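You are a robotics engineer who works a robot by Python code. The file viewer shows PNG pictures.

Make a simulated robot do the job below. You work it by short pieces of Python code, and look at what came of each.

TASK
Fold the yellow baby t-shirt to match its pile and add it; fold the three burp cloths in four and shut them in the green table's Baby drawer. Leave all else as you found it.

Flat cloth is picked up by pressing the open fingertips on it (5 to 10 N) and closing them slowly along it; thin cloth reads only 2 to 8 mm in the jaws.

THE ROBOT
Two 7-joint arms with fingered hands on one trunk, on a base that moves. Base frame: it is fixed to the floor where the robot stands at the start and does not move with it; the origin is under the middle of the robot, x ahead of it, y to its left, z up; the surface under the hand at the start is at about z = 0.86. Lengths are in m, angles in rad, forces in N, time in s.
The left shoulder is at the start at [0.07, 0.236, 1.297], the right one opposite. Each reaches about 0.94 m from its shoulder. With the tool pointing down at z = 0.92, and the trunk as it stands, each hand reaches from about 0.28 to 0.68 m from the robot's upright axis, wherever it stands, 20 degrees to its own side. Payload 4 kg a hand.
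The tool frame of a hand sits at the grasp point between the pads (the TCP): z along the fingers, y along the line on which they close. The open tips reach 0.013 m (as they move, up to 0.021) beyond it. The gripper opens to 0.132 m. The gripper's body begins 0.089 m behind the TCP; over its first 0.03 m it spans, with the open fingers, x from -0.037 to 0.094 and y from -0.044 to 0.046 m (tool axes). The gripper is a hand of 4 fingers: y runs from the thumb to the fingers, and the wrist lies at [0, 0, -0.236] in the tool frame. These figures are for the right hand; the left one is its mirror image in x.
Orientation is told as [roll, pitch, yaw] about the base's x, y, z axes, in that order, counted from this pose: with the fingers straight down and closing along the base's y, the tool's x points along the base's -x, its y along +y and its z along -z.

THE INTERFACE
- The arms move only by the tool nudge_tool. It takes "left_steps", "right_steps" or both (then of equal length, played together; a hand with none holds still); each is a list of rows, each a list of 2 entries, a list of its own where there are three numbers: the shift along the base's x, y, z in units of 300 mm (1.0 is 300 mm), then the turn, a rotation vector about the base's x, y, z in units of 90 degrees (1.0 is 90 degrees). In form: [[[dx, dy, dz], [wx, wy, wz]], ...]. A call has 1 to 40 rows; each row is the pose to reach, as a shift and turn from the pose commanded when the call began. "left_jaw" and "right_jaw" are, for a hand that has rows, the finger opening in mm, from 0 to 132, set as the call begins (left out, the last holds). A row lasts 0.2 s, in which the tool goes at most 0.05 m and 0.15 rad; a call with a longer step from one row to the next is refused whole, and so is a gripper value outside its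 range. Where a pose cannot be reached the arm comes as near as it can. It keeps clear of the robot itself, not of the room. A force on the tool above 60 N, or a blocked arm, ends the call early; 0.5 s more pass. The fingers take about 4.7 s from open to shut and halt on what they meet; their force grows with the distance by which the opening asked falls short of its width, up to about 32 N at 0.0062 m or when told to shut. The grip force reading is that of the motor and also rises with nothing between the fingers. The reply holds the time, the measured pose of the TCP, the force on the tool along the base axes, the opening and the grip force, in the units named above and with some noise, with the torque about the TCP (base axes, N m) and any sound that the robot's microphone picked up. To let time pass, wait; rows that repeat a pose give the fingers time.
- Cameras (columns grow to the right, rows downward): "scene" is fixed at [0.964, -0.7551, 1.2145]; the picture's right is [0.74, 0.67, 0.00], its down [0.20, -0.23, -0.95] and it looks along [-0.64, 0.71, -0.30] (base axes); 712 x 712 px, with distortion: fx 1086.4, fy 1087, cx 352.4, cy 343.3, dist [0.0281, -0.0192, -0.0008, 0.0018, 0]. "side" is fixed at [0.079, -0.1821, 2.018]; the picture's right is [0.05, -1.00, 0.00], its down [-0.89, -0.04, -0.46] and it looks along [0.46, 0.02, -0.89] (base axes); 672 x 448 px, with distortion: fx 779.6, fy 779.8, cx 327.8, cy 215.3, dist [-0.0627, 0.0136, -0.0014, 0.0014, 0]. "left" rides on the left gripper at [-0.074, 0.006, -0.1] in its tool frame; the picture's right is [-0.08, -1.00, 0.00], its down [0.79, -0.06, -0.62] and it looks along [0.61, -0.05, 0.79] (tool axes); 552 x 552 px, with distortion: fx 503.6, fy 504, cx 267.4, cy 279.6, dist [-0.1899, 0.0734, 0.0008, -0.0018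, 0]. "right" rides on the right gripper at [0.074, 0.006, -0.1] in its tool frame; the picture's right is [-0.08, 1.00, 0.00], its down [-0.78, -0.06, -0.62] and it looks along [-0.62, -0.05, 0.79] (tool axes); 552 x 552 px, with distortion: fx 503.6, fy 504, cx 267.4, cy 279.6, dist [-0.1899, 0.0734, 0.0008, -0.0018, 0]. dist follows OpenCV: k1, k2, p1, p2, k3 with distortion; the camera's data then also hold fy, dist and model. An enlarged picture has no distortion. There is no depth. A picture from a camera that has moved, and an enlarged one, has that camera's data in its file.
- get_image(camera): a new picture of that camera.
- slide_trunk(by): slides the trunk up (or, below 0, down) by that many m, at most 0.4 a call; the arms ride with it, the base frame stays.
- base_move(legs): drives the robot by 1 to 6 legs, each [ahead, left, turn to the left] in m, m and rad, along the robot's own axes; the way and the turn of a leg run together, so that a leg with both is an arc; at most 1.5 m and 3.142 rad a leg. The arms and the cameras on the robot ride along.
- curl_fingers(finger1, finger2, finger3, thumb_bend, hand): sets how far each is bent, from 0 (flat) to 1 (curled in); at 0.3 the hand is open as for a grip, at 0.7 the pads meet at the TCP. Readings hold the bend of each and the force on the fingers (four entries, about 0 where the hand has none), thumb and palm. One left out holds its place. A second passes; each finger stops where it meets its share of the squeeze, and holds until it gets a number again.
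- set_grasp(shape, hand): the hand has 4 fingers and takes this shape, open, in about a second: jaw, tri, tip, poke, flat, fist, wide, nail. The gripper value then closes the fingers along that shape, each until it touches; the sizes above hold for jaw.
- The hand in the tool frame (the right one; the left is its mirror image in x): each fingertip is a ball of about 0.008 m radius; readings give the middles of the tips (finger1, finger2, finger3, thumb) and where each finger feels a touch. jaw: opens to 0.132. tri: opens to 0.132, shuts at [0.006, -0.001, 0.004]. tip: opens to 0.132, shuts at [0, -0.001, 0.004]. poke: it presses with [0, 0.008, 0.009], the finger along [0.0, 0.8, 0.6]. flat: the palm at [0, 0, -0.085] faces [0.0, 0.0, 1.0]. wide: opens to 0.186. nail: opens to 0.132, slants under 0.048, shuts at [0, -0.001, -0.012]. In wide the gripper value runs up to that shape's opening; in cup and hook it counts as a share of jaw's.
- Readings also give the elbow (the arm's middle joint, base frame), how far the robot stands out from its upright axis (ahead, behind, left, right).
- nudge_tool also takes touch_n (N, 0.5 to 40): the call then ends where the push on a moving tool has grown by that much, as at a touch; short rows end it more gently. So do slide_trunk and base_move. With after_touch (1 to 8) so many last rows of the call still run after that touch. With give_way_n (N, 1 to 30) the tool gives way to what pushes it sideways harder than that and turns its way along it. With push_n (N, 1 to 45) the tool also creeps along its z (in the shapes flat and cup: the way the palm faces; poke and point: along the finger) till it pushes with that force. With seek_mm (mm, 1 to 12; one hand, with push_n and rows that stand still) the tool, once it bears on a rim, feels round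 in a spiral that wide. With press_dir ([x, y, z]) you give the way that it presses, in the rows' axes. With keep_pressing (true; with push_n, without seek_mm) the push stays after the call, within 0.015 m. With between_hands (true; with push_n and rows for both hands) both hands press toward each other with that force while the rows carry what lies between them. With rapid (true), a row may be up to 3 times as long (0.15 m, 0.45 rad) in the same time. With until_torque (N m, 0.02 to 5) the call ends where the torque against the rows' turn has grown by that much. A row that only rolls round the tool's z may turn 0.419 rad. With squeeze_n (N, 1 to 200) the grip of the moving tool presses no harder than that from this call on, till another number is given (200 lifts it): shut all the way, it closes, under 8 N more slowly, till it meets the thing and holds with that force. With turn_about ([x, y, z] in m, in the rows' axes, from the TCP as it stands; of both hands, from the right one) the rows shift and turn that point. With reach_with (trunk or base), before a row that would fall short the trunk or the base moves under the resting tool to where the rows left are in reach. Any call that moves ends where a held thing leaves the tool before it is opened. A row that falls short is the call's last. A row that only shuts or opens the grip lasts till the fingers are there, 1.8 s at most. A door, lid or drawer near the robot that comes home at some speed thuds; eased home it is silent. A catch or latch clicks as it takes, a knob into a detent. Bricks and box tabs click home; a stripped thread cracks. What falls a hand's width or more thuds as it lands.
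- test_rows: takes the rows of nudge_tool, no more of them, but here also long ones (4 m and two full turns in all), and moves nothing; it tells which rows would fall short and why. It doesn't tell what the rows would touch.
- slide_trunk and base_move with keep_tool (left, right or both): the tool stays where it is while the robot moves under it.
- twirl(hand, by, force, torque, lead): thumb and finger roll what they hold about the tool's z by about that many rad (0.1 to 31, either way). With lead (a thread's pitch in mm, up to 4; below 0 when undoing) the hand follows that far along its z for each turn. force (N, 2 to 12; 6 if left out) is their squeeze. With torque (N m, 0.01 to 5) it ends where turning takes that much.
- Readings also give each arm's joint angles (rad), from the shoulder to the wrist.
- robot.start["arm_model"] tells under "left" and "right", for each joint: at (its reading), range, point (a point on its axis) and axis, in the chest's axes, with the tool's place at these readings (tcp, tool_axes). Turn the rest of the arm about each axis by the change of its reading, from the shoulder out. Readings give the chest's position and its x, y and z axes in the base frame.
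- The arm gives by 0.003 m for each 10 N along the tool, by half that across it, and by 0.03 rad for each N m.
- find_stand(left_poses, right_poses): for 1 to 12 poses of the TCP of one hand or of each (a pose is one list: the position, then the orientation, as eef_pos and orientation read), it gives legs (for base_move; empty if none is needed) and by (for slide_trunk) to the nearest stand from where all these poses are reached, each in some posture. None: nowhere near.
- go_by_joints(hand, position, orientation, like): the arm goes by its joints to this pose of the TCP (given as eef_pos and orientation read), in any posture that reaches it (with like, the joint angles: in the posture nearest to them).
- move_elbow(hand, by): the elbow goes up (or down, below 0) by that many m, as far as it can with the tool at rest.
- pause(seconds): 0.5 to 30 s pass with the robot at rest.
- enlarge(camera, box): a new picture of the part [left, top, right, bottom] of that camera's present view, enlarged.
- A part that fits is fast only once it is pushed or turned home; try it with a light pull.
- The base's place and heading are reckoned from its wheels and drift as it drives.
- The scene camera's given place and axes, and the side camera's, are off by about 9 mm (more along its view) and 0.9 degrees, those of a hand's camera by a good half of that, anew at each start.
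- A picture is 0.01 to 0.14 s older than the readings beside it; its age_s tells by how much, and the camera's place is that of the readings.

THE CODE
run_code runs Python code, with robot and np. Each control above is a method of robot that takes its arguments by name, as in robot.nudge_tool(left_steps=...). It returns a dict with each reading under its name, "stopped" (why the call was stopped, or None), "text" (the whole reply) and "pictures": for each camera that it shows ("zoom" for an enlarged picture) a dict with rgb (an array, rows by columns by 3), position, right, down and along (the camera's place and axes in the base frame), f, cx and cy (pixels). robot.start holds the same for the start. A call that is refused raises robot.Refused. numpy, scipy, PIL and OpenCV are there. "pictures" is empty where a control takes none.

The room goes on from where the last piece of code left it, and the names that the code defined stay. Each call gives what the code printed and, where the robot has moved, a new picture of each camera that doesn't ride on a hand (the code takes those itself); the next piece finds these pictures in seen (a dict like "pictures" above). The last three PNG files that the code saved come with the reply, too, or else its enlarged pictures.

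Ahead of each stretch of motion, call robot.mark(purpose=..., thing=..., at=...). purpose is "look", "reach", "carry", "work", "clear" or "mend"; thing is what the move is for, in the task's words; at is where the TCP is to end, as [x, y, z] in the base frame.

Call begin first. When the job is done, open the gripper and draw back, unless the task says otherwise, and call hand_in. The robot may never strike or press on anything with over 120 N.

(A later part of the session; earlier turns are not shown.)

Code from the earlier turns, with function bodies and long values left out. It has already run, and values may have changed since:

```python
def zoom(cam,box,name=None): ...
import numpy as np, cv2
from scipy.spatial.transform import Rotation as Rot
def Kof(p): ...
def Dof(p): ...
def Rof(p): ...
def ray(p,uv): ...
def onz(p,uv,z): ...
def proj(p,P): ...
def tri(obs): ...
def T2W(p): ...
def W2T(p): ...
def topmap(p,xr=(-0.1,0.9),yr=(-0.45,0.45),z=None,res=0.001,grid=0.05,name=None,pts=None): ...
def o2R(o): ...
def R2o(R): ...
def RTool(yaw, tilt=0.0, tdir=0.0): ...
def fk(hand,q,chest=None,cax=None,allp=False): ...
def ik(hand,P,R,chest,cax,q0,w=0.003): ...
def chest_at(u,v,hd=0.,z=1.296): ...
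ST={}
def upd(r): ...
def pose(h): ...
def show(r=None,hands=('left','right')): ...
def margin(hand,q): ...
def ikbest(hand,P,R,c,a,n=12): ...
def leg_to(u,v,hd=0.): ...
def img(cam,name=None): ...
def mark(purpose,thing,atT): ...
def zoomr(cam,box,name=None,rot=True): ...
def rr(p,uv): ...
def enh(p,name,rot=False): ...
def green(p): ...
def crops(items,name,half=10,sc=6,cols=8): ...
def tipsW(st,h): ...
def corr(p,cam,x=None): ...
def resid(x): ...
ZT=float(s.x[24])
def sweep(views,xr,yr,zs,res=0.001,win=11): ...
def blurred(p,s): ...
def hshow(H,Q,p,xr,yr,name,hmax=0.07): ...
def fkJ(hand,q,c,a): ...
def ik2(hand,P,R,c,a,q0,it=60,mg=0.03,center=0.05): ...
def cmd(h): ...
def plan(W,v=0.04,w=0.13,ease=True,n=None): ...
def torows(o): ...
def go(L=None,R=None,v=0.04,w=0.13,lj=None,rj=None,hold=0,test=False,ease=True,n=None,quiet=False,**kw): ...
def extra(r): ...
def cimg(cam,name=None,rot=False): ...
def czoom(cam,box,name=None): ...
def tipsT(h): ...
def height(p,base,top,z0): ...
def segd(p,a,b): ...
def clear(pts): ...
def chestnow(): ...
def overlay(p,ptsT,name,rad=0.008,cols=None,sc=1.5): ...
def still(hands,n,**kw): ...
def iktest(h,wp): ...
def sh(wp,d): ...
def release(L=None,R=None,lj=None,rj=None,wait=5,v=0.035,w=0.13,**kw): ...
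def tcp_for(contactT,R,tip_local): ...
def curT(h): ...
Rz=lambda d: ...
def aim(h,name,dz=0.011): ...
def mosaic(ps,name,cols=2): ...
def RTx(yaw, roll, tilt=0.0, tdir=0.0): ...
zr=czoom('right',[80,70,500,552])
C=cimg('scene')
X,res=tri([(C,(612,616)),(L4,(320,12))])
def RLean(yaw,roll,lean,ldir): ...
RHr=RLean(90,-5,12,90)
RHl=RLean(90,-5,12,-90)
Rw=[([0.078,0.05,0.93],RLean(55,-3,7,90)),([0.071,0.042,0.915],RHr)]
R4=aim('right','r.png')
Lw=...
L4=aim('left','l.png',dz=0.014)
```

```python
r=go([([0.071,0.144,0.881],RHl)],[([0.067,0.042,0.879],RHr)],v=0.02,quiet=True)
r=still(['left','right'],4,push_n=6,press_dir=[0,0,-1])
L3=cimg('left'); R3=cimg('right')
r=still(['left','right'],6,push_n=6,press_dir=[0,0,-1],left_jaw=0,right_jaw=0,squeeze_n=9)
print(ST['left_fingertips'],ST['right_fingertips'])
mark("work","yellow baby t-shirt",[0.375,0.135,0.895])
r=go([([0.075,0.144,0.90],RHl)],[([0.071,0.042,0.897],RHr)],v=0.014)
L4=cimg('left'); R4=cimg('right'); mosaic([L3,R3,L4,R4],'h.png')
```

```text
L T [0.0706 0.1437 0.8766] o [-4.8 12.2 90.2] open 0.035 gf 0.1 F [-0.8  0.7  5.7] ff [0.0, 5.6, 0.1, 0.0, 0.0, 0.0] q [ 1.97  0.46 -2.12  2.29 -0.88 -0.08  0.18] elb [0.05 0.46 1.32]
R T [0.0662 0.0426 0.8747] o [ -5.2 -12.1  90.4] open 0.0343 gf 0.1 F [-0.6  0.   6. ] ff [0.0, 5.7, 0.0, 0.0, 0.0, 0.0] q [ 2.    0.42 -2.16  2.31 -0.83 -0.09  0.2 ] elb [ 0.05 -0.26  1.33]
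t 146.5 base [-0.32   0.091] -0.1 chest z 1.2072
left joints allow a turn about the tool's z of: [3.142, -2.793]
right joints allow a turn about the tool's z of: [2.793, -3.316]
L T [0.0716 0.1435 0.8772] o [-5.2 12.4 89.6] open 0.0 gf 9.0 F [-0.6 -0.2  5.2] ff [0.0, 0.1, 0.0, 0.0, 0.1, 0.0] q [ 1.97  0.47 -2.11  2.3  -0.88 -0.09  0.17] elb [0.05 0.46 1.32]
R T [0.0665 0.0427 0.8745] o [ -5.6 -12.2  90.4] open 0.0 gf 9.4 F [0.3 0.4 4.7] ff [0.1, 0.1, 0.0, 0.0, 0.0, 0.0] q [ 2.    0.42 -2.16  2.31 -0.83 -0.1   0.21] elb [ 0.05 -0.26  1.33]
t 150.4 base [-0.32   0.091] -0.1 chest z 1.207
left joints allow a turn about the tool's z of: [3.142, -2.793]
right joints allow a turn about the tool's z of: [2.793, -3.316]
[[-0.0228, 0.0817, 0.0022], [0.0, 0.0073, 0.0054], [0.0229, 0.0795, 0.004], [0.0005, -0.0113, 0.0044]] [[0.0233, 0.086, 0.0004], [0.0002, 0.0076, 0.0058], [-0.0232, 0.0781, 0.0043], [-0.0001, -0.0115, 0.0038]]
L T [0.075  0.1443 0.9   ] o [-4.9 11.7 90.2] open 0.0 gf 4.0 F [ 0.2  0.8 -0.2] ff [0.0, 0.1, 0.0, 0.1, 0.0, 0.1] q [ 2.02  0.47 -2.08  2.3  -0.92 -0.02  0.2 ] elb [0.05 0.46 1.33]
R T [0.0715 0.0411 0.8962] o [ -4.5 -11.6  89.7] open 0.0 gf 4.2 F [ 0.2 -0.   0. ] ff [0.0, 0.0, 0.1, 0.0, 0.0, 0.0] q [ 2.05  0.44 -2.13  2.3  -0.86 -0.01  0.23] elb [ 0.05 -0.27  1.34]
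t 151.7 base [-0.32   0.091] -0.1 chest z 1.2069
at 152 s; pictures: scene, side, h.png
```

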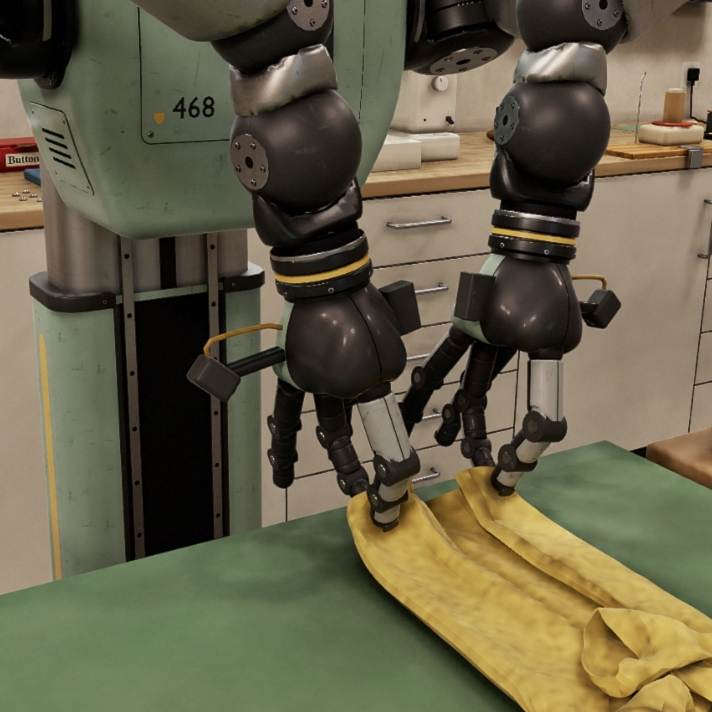

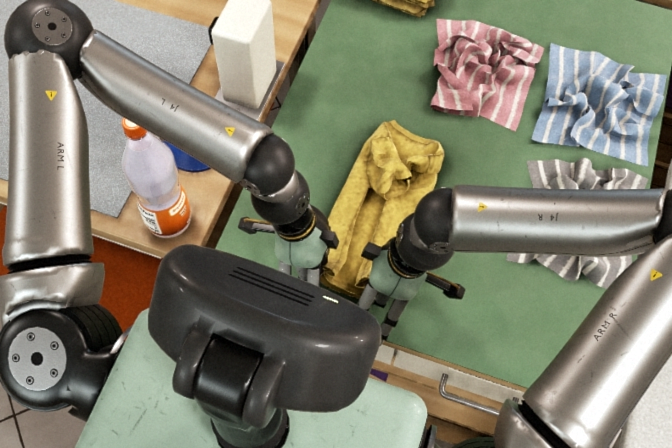

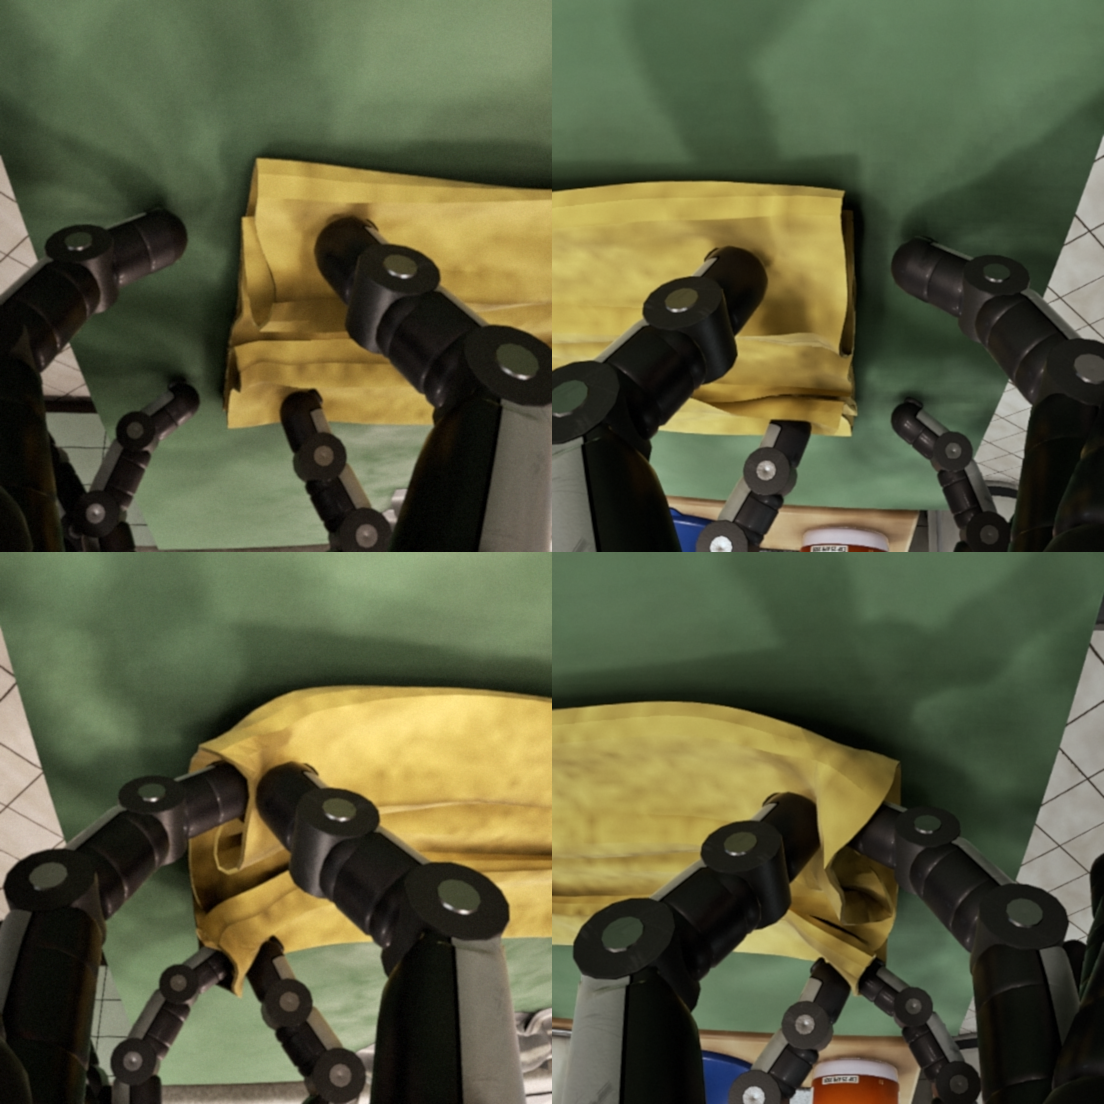

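```python
print(ST['left_fingertips'],ST['right_fingertips'])
path=[(0.12,0.95,-4,0.0),(0.22,0.985,-2,-0.002),(0.32,0.955,0,-0.004),(0.366,0.91,0,-0.005)]
Lw=[([u,0.144+dv,z+0.003],RLean(90,ro,12,-90)) for u,z,ro,dv in path]
Rw=[([u-0.003,0.041+dv,z],RLean(90,ro,12,90)) for u,z,ro,dv in path]
iktest('left',Lw); iktest('right',Rw); go(Lw,Rw,test=True,v=0.022)
r=go(Lw,Rw,v=0.022); extra(r)
L4=cimg('left'); R4=cimg('right'); mosaic([L4,R4],'h.png')
topmap(czoom('side',[300,80,500,260]),xr=(0.15,0.46),yr=(-0.06,0.24),res=0.0004,z=ZT+0.01,name='m1.png',grid=0.02);
```

```text
[[-0.023, 0.0855, -0.0003], [0.0, 0.0073, 0.0054], [0.0228, 0.0858, 0.0002], [0.0004, -0.0115, 0.0056]] [[0.0233, 0.0864, -0.0002], [0.0002, 0.0076, 0.0058], [-0.0228, 0.0847, 0.0004], [-0.0001, -0.0115, 0.0038]]
l [0.12  0.144 0.953] err 0.0 0.0 [ 2.1   0.5  -2.03  2.16 -0.95  0.2   0.09] mg 0.36 elb [0.03 0.47 1.36] clr 0.134
l [0.22  0.142 0.988] err 0.0 0.0 [ 2.11  0.39 -2.07  1.75 -0.98  0.45 -0.16] mg 0.49 elb [0.04 0.44 1.36] clr 0.154
l [0.32  0.14  0.958] err 0.0 0.0 [ 1.98  0.18 -2.2   1.24 -0.95  0.65 -0.4 ] mg 0.37 elb [0.07 0.37 1.33] clr 0.132
l [0.366 0.139 0.913] err 0.0 0.0 [ 1.82  0.05 -2.24  0.9  -0.98  0.72 -0.56] mg 0.33 elb [0.09 0.32 1.28] clr 0.105
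r [0.117 0.041 0.95 ] err 0.0 0.0 [ 2.14  0.48 -2.09  2.17 -0.89  0.2   0.12] mg 0.34 elb [ 0.03 -0.28  1.37] clr 0.359
r [0.217 0.039 0.985] err 0.0 0.0 [ 2.14  0.39 -2.13  1.78 -0.92  0.45 -0.13] mg 0.44 elb [ 0.04 -0.25  1.37] clr 0.386
r [0.317 0.037 0.955] err 0.0 0.0 [ 2.    0.2  -2.24  1.29 -0.9   0.65 -0.37] mg 0.33 elb [ 0.07 -0.19  1.33] clr 0.353
r [0.363 0.036 0.91 ] err 0.0 0.0 [ 1.83  0.09 -2.24  0.95 -0.96  0.7  -0.54] mg 0.33 elb [ 0.09 -0.15  1.28] clr 0.337
18 rows: every row is in reach
left fingertips at the last pose, as now bent (base frame): [[0.774, -0.195, 0.908], [0.843, -0.241, 0.907], [0.761, -0.238, 0.917], [0.86, -0.245, 0.908]]
right fingertips at the last pose, as now bent (base frame): [[0.729, -0.337, 0.906], [0.811, -0.337, 0.904], [0.742, -0.294, 0.915], [0.828, -0.343, 0.906]]
L T [0.3651 0.1395 0.9125] o [-0.1 11.8 90.1] open 0.0 gf 4.1 F [0.5 0.  0.5] ff [0.0, 0.0, 0.0, 0.0, 0.1, 0.0] q [ 1.86  0.07 -2.27  0.98 -0.92  0.72 -0.49] elb [0.09 0.33 1.29]
R T [0.3631 0.036  0.9098] o [ -0.1 -12.2  90.1] open 0.0 gf 3.3 F [-0.   0.1  0. ] ff [0.0, 0.0, 0.0, 0.0, 0.1, 0.0] q [ 1.88  0.1  -2.29  1.02 -0.88  0.71 -0.47] elb [ 0.09 -0.15  1.29]
t 157.4 base [-0.32   0.091] -0.1 chest z 1.2058
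left joints allow a turn about the tool's z of: [2.793, -4.014]
right joints allow a turn about the tool's z of: [4.014, -2.793]
at 157 s; pictures: scene, side, h.png, m1.png
```

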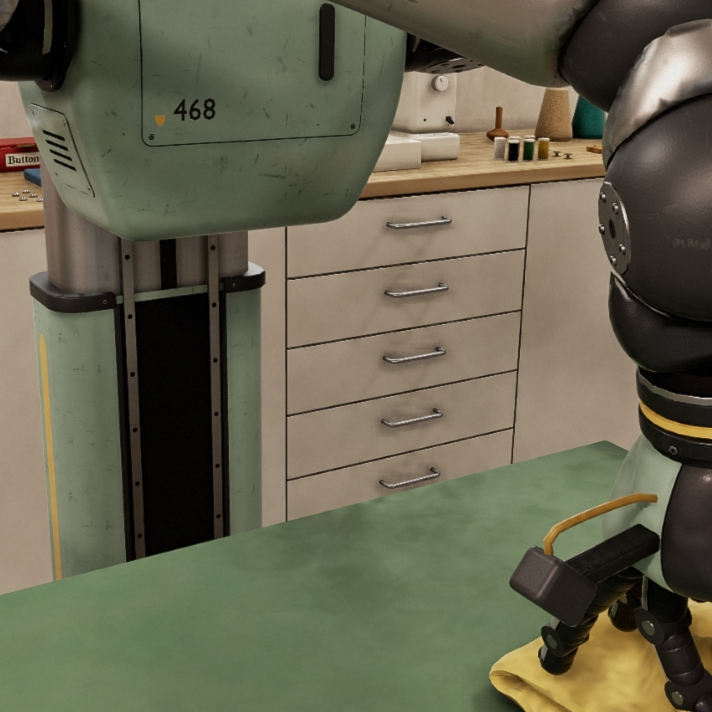

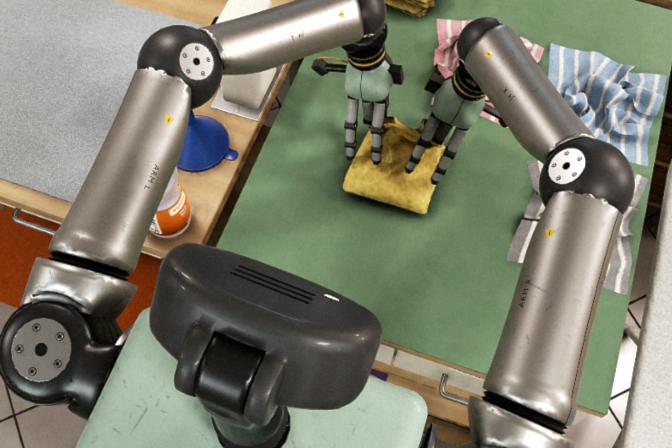

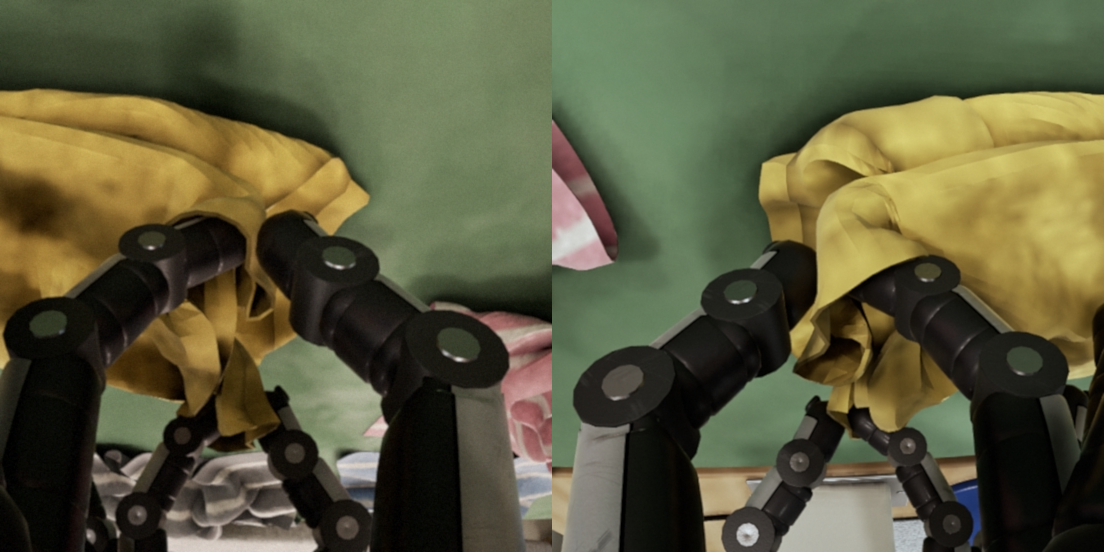

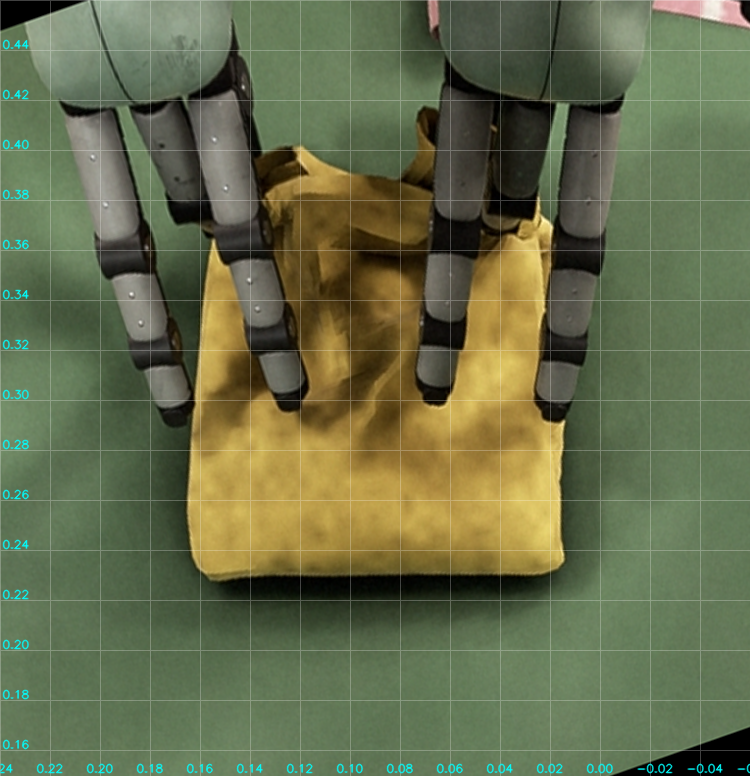

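```python
zl=czoom('left',[100,150,380,460]); enh(zl,'z1.png')
zr=czoom('right',[190,130,470,450]); enh(zr,'z2.png')
zs=czoom('side',[350,110,450,190]); enh(zs,'z3.png')
```

```text
at 157 s; pictures: z1.png, z2.png, z3.png
```

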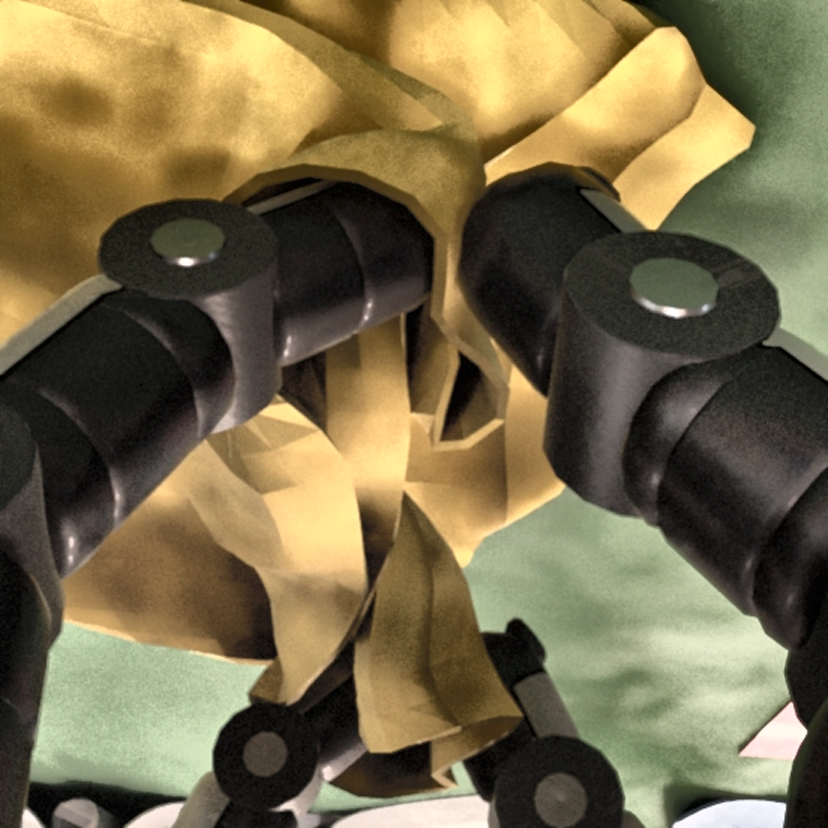

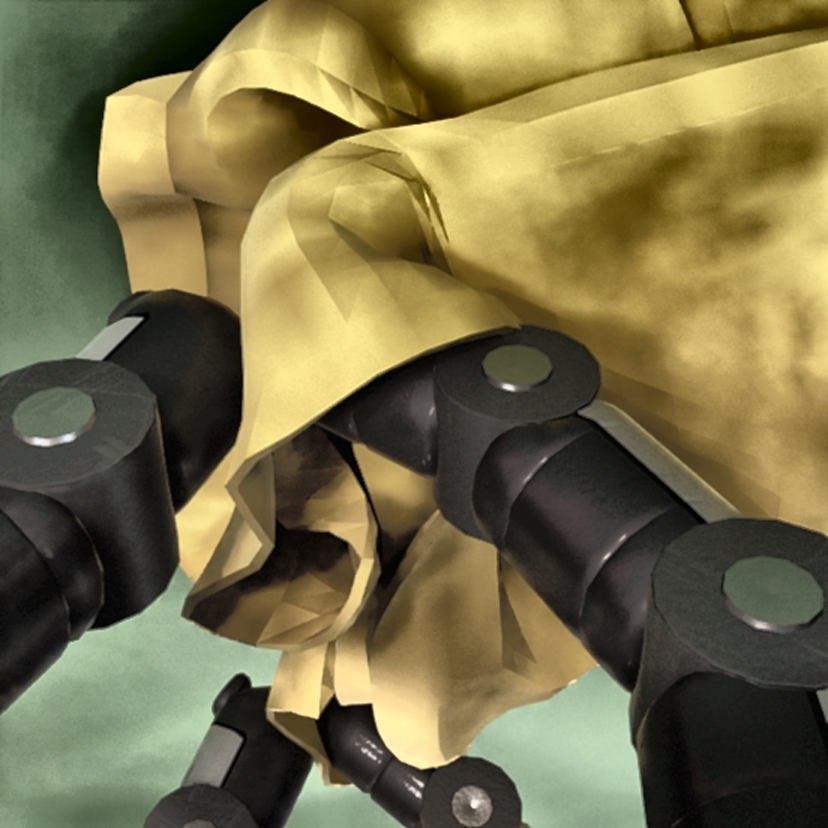

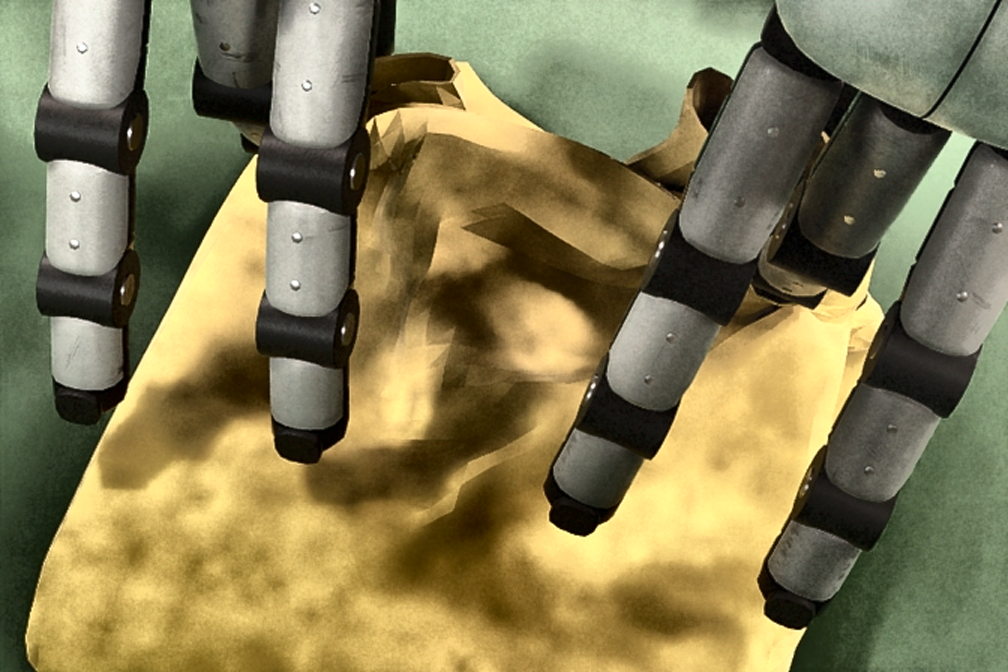

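```python
def both(path,vl,vr,lean=12,dz=0.003,du=0.003):
    Lw=[([u+du,vl,z+dz],RLean(90,ro,lean,-90)) for u,z,ro in path]
    Rw=[([u,vr,z],RLean(90,ro,lean,90)) for u,z,ro in path]
    return Lw,Rw
Lw,Rw=both([(0.366,0.893,-1)],0.142,0.034)
Lw2,Rw2=both([(0.375,0.892,-3),(0.388,0.892,-6),(0.402,0.893,-9),(0.412,0.90,-11),(0.40,0.95,-11)],0.143,0.033)
iktest('left',Lw+Lw2)
r=go(Lw,Rw,v=0.01,quiet=True)
mark("clear","yellow baby t-shirt",[0.40,0.143,0.95])
r=go(Lw2,Rw2,lj=34,rj=34,v=0.008,w=0.05,n=16); extra(r)
L4=cimg('left'); R4=cimg('right'); mosaic([L4,R4],'h.png')
topmap(czoom('side',[300,80,500,260]),xr=(0.15,0.46),yr=(-0.06,0.24),res=0.0004,z=ZT+0.015,name='m1.png',grid=0.02);
```

```text
l [0.369 0.142 0.896] err 0.0 0.0 [ 1.81  0.07 -2.24  0.93 -0.94  0.67 -0.54] mg 0.33 elb [0.09 0.33 1.27] clr 0.095
l [0.378 0.143 0.895] err 0.0 0.0 [ 1.8   0.07 -2.23  0.93 -0.92  0.64 -0.53] mg 0.33 elb [0.09 0.33 1.27] clr 0.093
l [0.391 0.143 0.895] err 0.0 0.0 [ 1.8   0.08 -2.22  0.93 -0.9   0.58 -0.52] mg 0.34 elb [0.09 0.33 1.27] clr 0.091
l [0.405 0.143 0.896] err 0.0 0.0 [ 1.79  0.08 -2.22  0.93 -0.87  0.54 -0.52] mg 0.35 elb [0.09 0.33 1.26] clr 0.089
l [0.415 0.143 0.903] err 0.0 0.0 [ 1.8   0.08 -2.22  0.92 -0.86  0.51 -0.51] mg 0.35 elb [0.09 0.33 1.27] clr 0.091
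l [0.403 0.143 0.953] err 0.0 0.0 [ 1.9   0.12 -2.18  1.02 -0.92  0.52 -0.49] mg 0.39 elb [0.09 0.35 1.3 ] clr 0.114
L T [0.4025 0.1431 0.9527] o [-11.1  11.9  89.9] open 0.0337 gf 0.1 F [ 0.3  0.7 -0.4] ff [0.0, 0.1, 0.0, 0.0, 0.0, 0.0] q [ 1.92  0.13 -2.21  1.07 -0.88  0.52 -0.45] elb [0.08 0.35 1.31]
R T [0.3999 0.0322 0.9503] o [-11. -12.  90.] open 0.034 gf 0.0 F [ 0.  -0.1  0.1] ff [0.0, 0.1, 0.0, 0.1, 0.1, 0.0] q [ 1.9   0.17 -2.15  1.08 -0.93  0.48 -0.49] elb [ 0.08 -0.18  1.3 ]
t 162.3 base [-0.32   0.091] -0.1 chest z 1.2067
left joints allow a turn about the tool's z of: [2.793, -3.84]
right joints allow a turn about the tool's z of: [3.84, -2.793]
at 162 s; pictures: scene, side, h.png, m1.png
```

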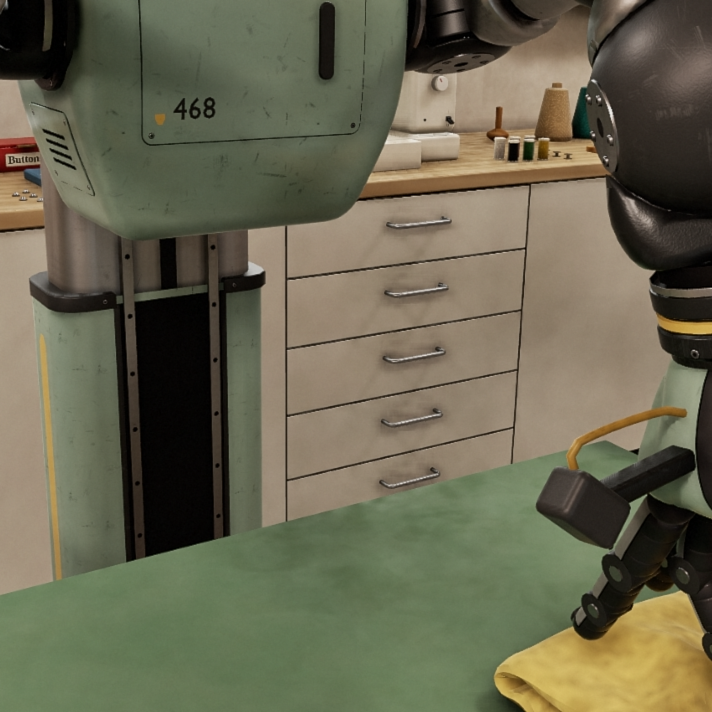

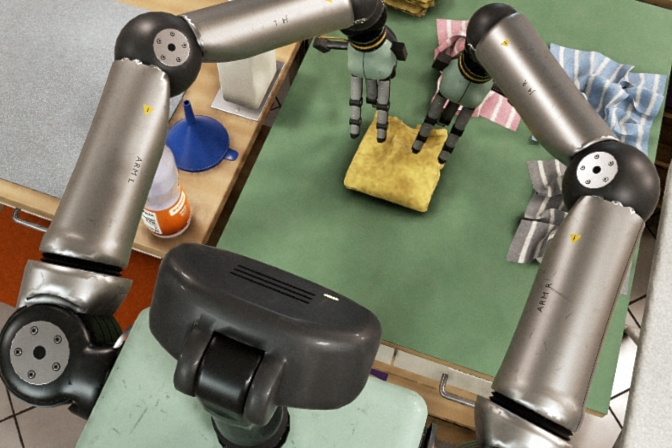

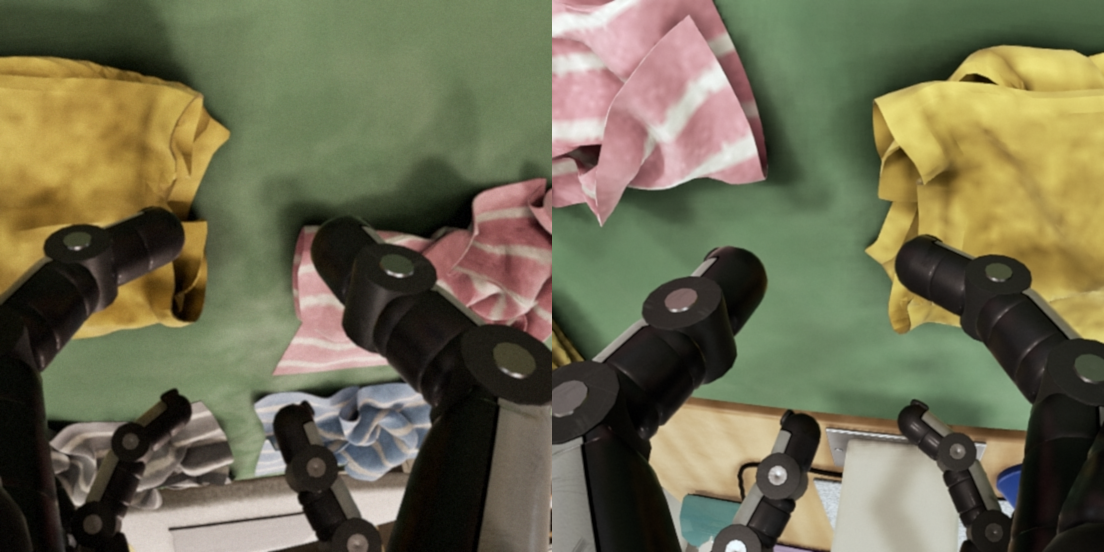

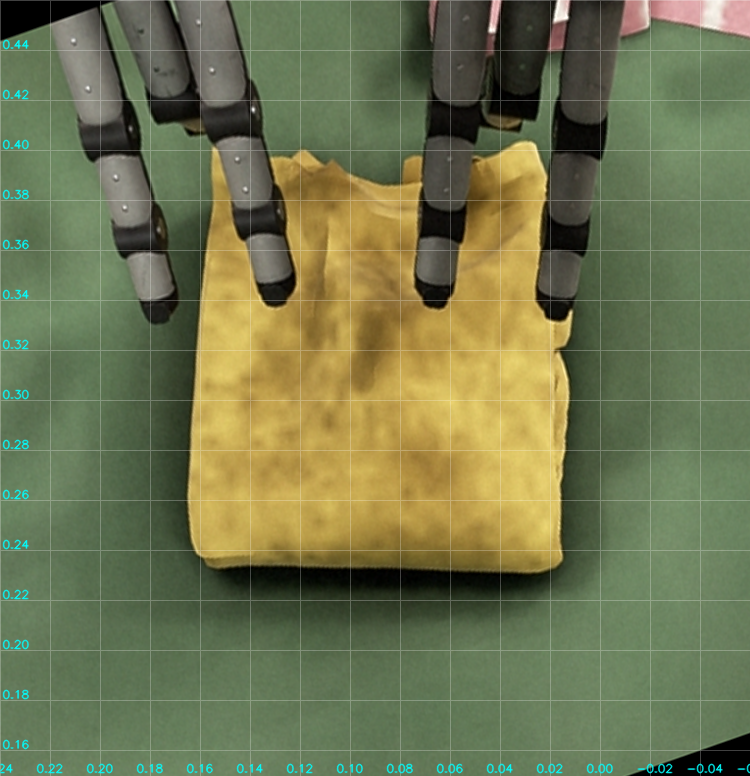

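```python
for a,b,n in (((201,322),(323,98),'right hem corner'),((202,92),(353,333),'left hem corner'),((230,132),(313,250),'left neck')):
    X,res=tri([(L4,a),(R4,b)]); print(n,np.round(W2T(X),4),np.round(res,4))
zl=czoom('left',[0,30,260,350]); enh(zl,'z1.png')
zr=czoom('right',[290,20,552,350]); enh(zr,'z2.png')
zc=czoom('scene',[480,570,712,712],'z3.png')
```

```text
right hem corner [0.3939 0.0218 0.8833] [0.0007 0.0007]
left hem corner [0.3873 0.1527 0.8871] [0.005 0.005]
left neck [0.4054 0.1199 0.8608] [0.0011 0.0011]
at 162 s; pictures: z1.png, z2.png, z3.png
```

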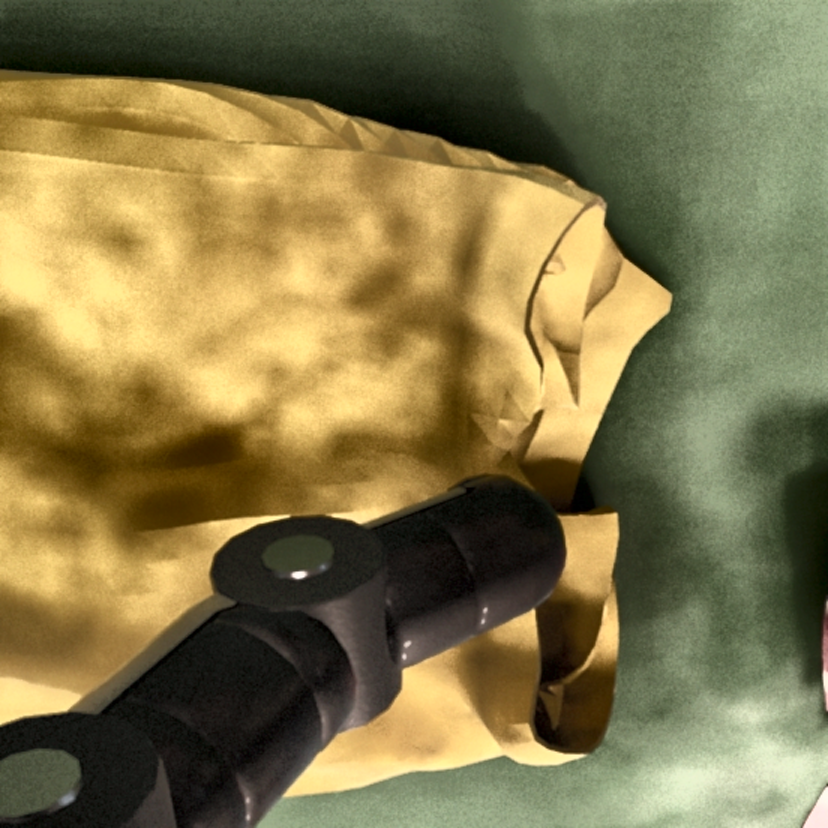

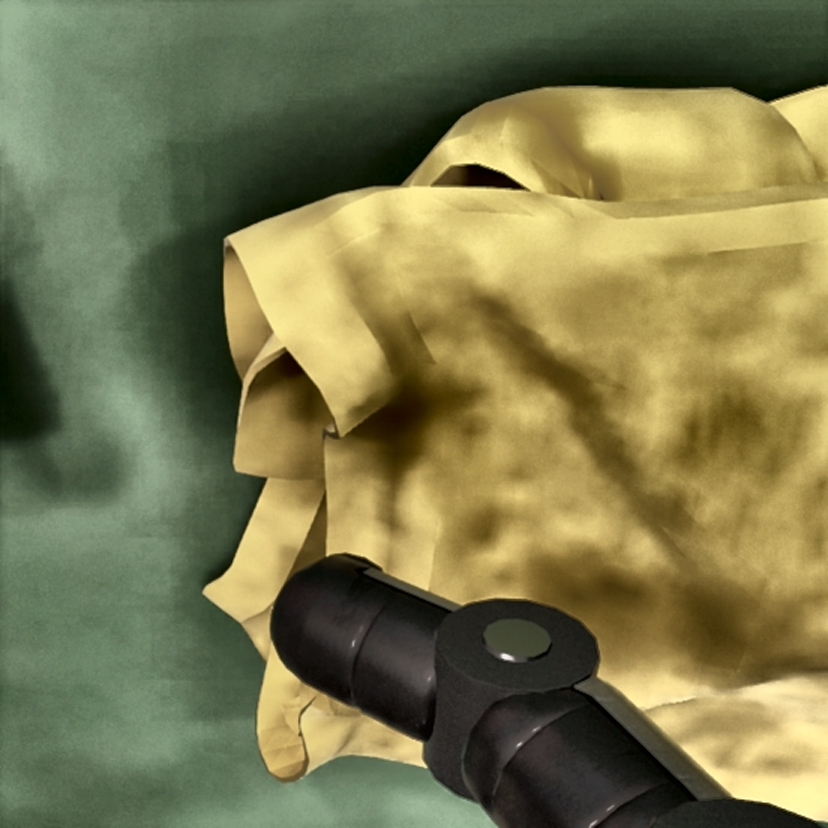

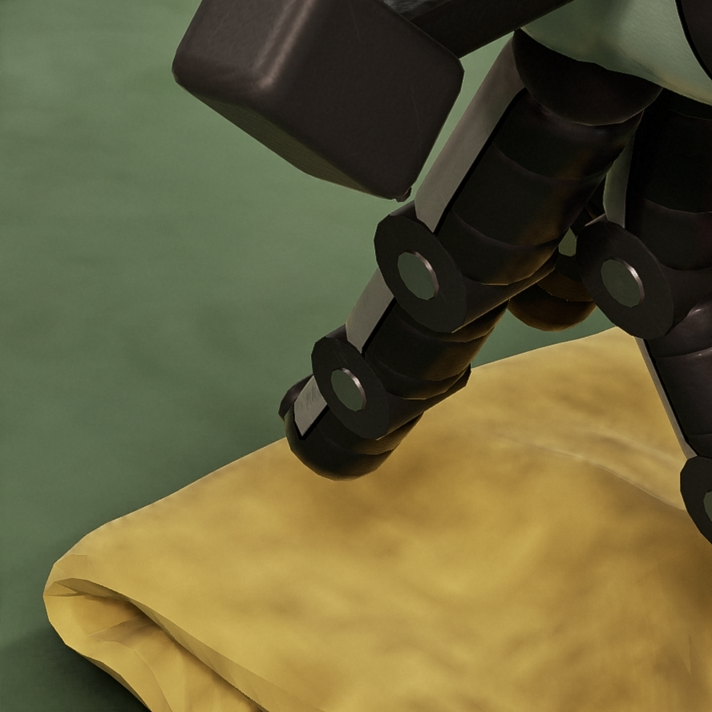

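```python
mark("work","yellow baby t-shirt",[0.397,0.138,0.888])
Lw,Rw=both([(0.394,0.892,-12)],0.138,0.038,lean=9)
r=go(Lw,Rw,v=0.025,quiet=True)
r=still(['left','right'],7,push_n=9,press_dir=[0,0,-1])
RP=RLean(90,-10,25,-90)
mark("reach","yellow baby t-shirt",[0.236,0.089,0.88])
Lw=[([0.392,0.14,0.935],RLean(90,-12,10,-90)),([0.30,0.13,0.96],RLean(90,-11,18,-90)),([0.236,0.092,0.935],RP)]
Rw=[([0.39,0.034,0.935],RLean(90,-12,9,90)),([0.30,-0.07,1.0],RLean(75,-10,6,90)),([0.14,-0.14,1.05],RTool(60,8))]
iktest('left',Lw+[([0.236,0.089,0.88],RP)]); r=go(Lw,Rw,test=True)
```

```text
L T [0.3957 0.1382 0.8853] o [-11.5   9.2  90.2] open 0.0323 gf 0.0 F [-0.5  0.4  8.5] ff [0.0, 0.1, 0.0, 0.1, 0.1, 0.0] q [ 1.82  0.09 -2.23  1.05 -0.85  0.42 -0.44] elb [0.09 0.34 1.27]
R T [0.3931 0.0383 0.8811] o [-11.4  -9.3  90.2] open 0.0333 gf 0.2 F [0.8 0.7 6.6] ff [0.1, 0.0, 0.0, 0.1, 0.0, 0.0] q [ 1.79  0.13 -2.18  1.07 -0.89  0.38 -0.48] elb [ 0.09 -0.16  1.27]
t 165.5 base [-0.32   0.091] -0.1 chest z 1.2066
left joints allow a turn about the tool's z of: [2.793, -4.014]
right joints allow a turn about the tool's z of: [4.014, -2.793]
l [0.392 0.14  0.935] err 0.0 0.0 [ 1.9   0.12 -2.2   1.1  -0.89  0.46 -0.43] mg 0.36 elb [0.08 0.35 1.3 ] clr 0.114
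l [0.3  0.13 0.96] err 0.0 0.0 [ 1.97  0.4  -2.05  1.6  -0.87  0.28 -0.26] mg 0.51 elb [0.06 0.44 1.32] clr 0.114
l [0.236 0.092 0.935] err 0.0 0.0 [ 1.9   0.48 -2.    1.83 -0.77  0.13 -0.14] mg 0.57 elb [0.06 0.46 1.3 ] clr 0.081
l [0.236 0.089 0.88 ] err 0.0 0.0 [ 1.8   0.45 -2.05  1.79 -0.7   0.05 -0.18] mg 0.52 elb [0.07 0.46 1.27] clr 0.047
12 rows: every row is in reach
left fingertips at the last pose, as now bent (base frame): [[0.619, -0.203, 0.919], [0.69, -0.247, 0.926], [0.607, -0.243, 0.938], [0.739, -0.257, 0.935]]
right fingertips at the last pose, as now bent (base frame): [[0.466, -0.385, 1.046], [0.539, -0.427, 1.04], [0.5, -0.353, 1.049], [0.573, -0.464, 1.048]]
at 166 s; pictures: scene, side
```

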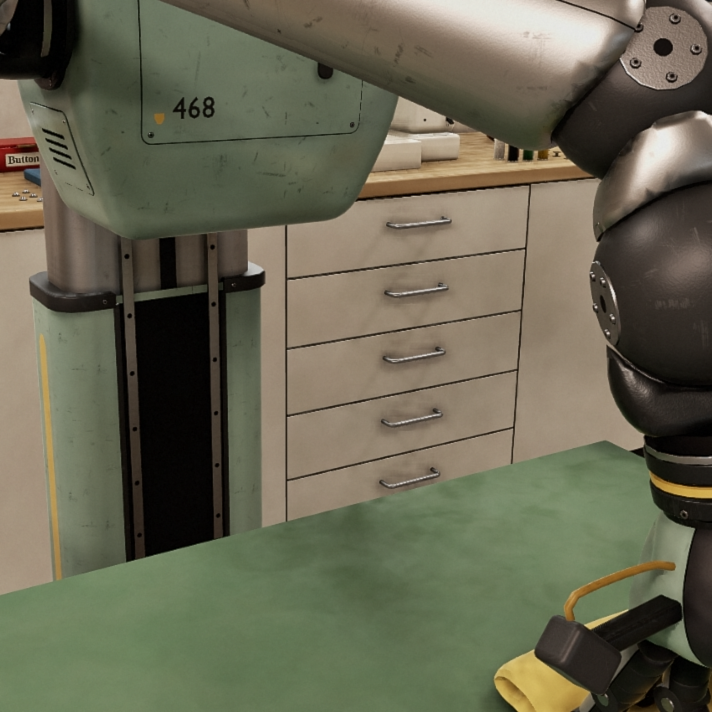

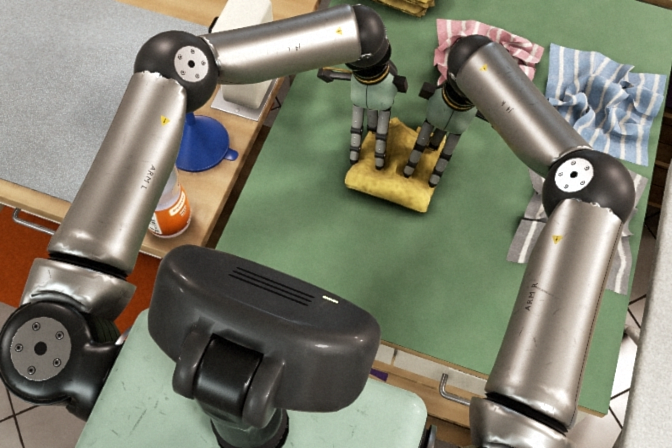

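```python
RP=RLean(90,-8,20,-90)
Lw=[([0.392,0.14,0.935],RLean(90,-12,10,-90)),([0.30,0.12,0.955],RLean(90,-10,16,-90)),([0.24,0.09,0.925],RP)]
Rw=[([0.39,0.034,0.935],RLean(90,-12,9,90)),([0.30,-0.06,1.0],RLean(75,-10,6,90)),([0.12,-0.12,1.07],RTool(60,8))]
r=go(Lw,Rw,lj=41)
c,a=chestnow(); print('clr',clear(fkJ('left',np.array(ST['left_joint angles']),c,a)[3]))
L4=aim('left','l.png',dz=0.015)
topmap(czoom('side',[300,80,500,260]),xr=(0.15,0.46),yr=(-0.06,0.24),res=0.0004,z=ZT+0.012,name='m1.png',grid=0.02);
R4=cimg('right','r.png',rot=True)
```

```text
L T [0.2403 0.0899 0.924 ] o [-8.4 19.4 90. ] open 0.0403 gf 0.0 F [0.3 0.6 0.2] ff [0.1, 0.1, 0.0, 0.0, 0.0, 0.0] q [ 1.92  0.39 -2.02  1.77 -0.84  0.16 -0.12] elb [0.06 0.43 1.31]
R T [ 0.1206 -0.1199  1.0684] o [-7.5 -3.7 60.5] open 0.034 gf 0.0 F [-0.   0.1  0.2] ff [0.1, 0.0, 0.0, 0.1, 0.0, 0.0] q [ 2.49  0.77 -2.08  2.25 -1.29  0.45  0.36] elb [-0.07 -0.37  1.41]
t 169.0 base [-0.32   0.091] -0.1 chest z 1.2066
clr 0.09671100407369226
at 169 s; pictures: scene, side, l.png, m1.png, r.png
```

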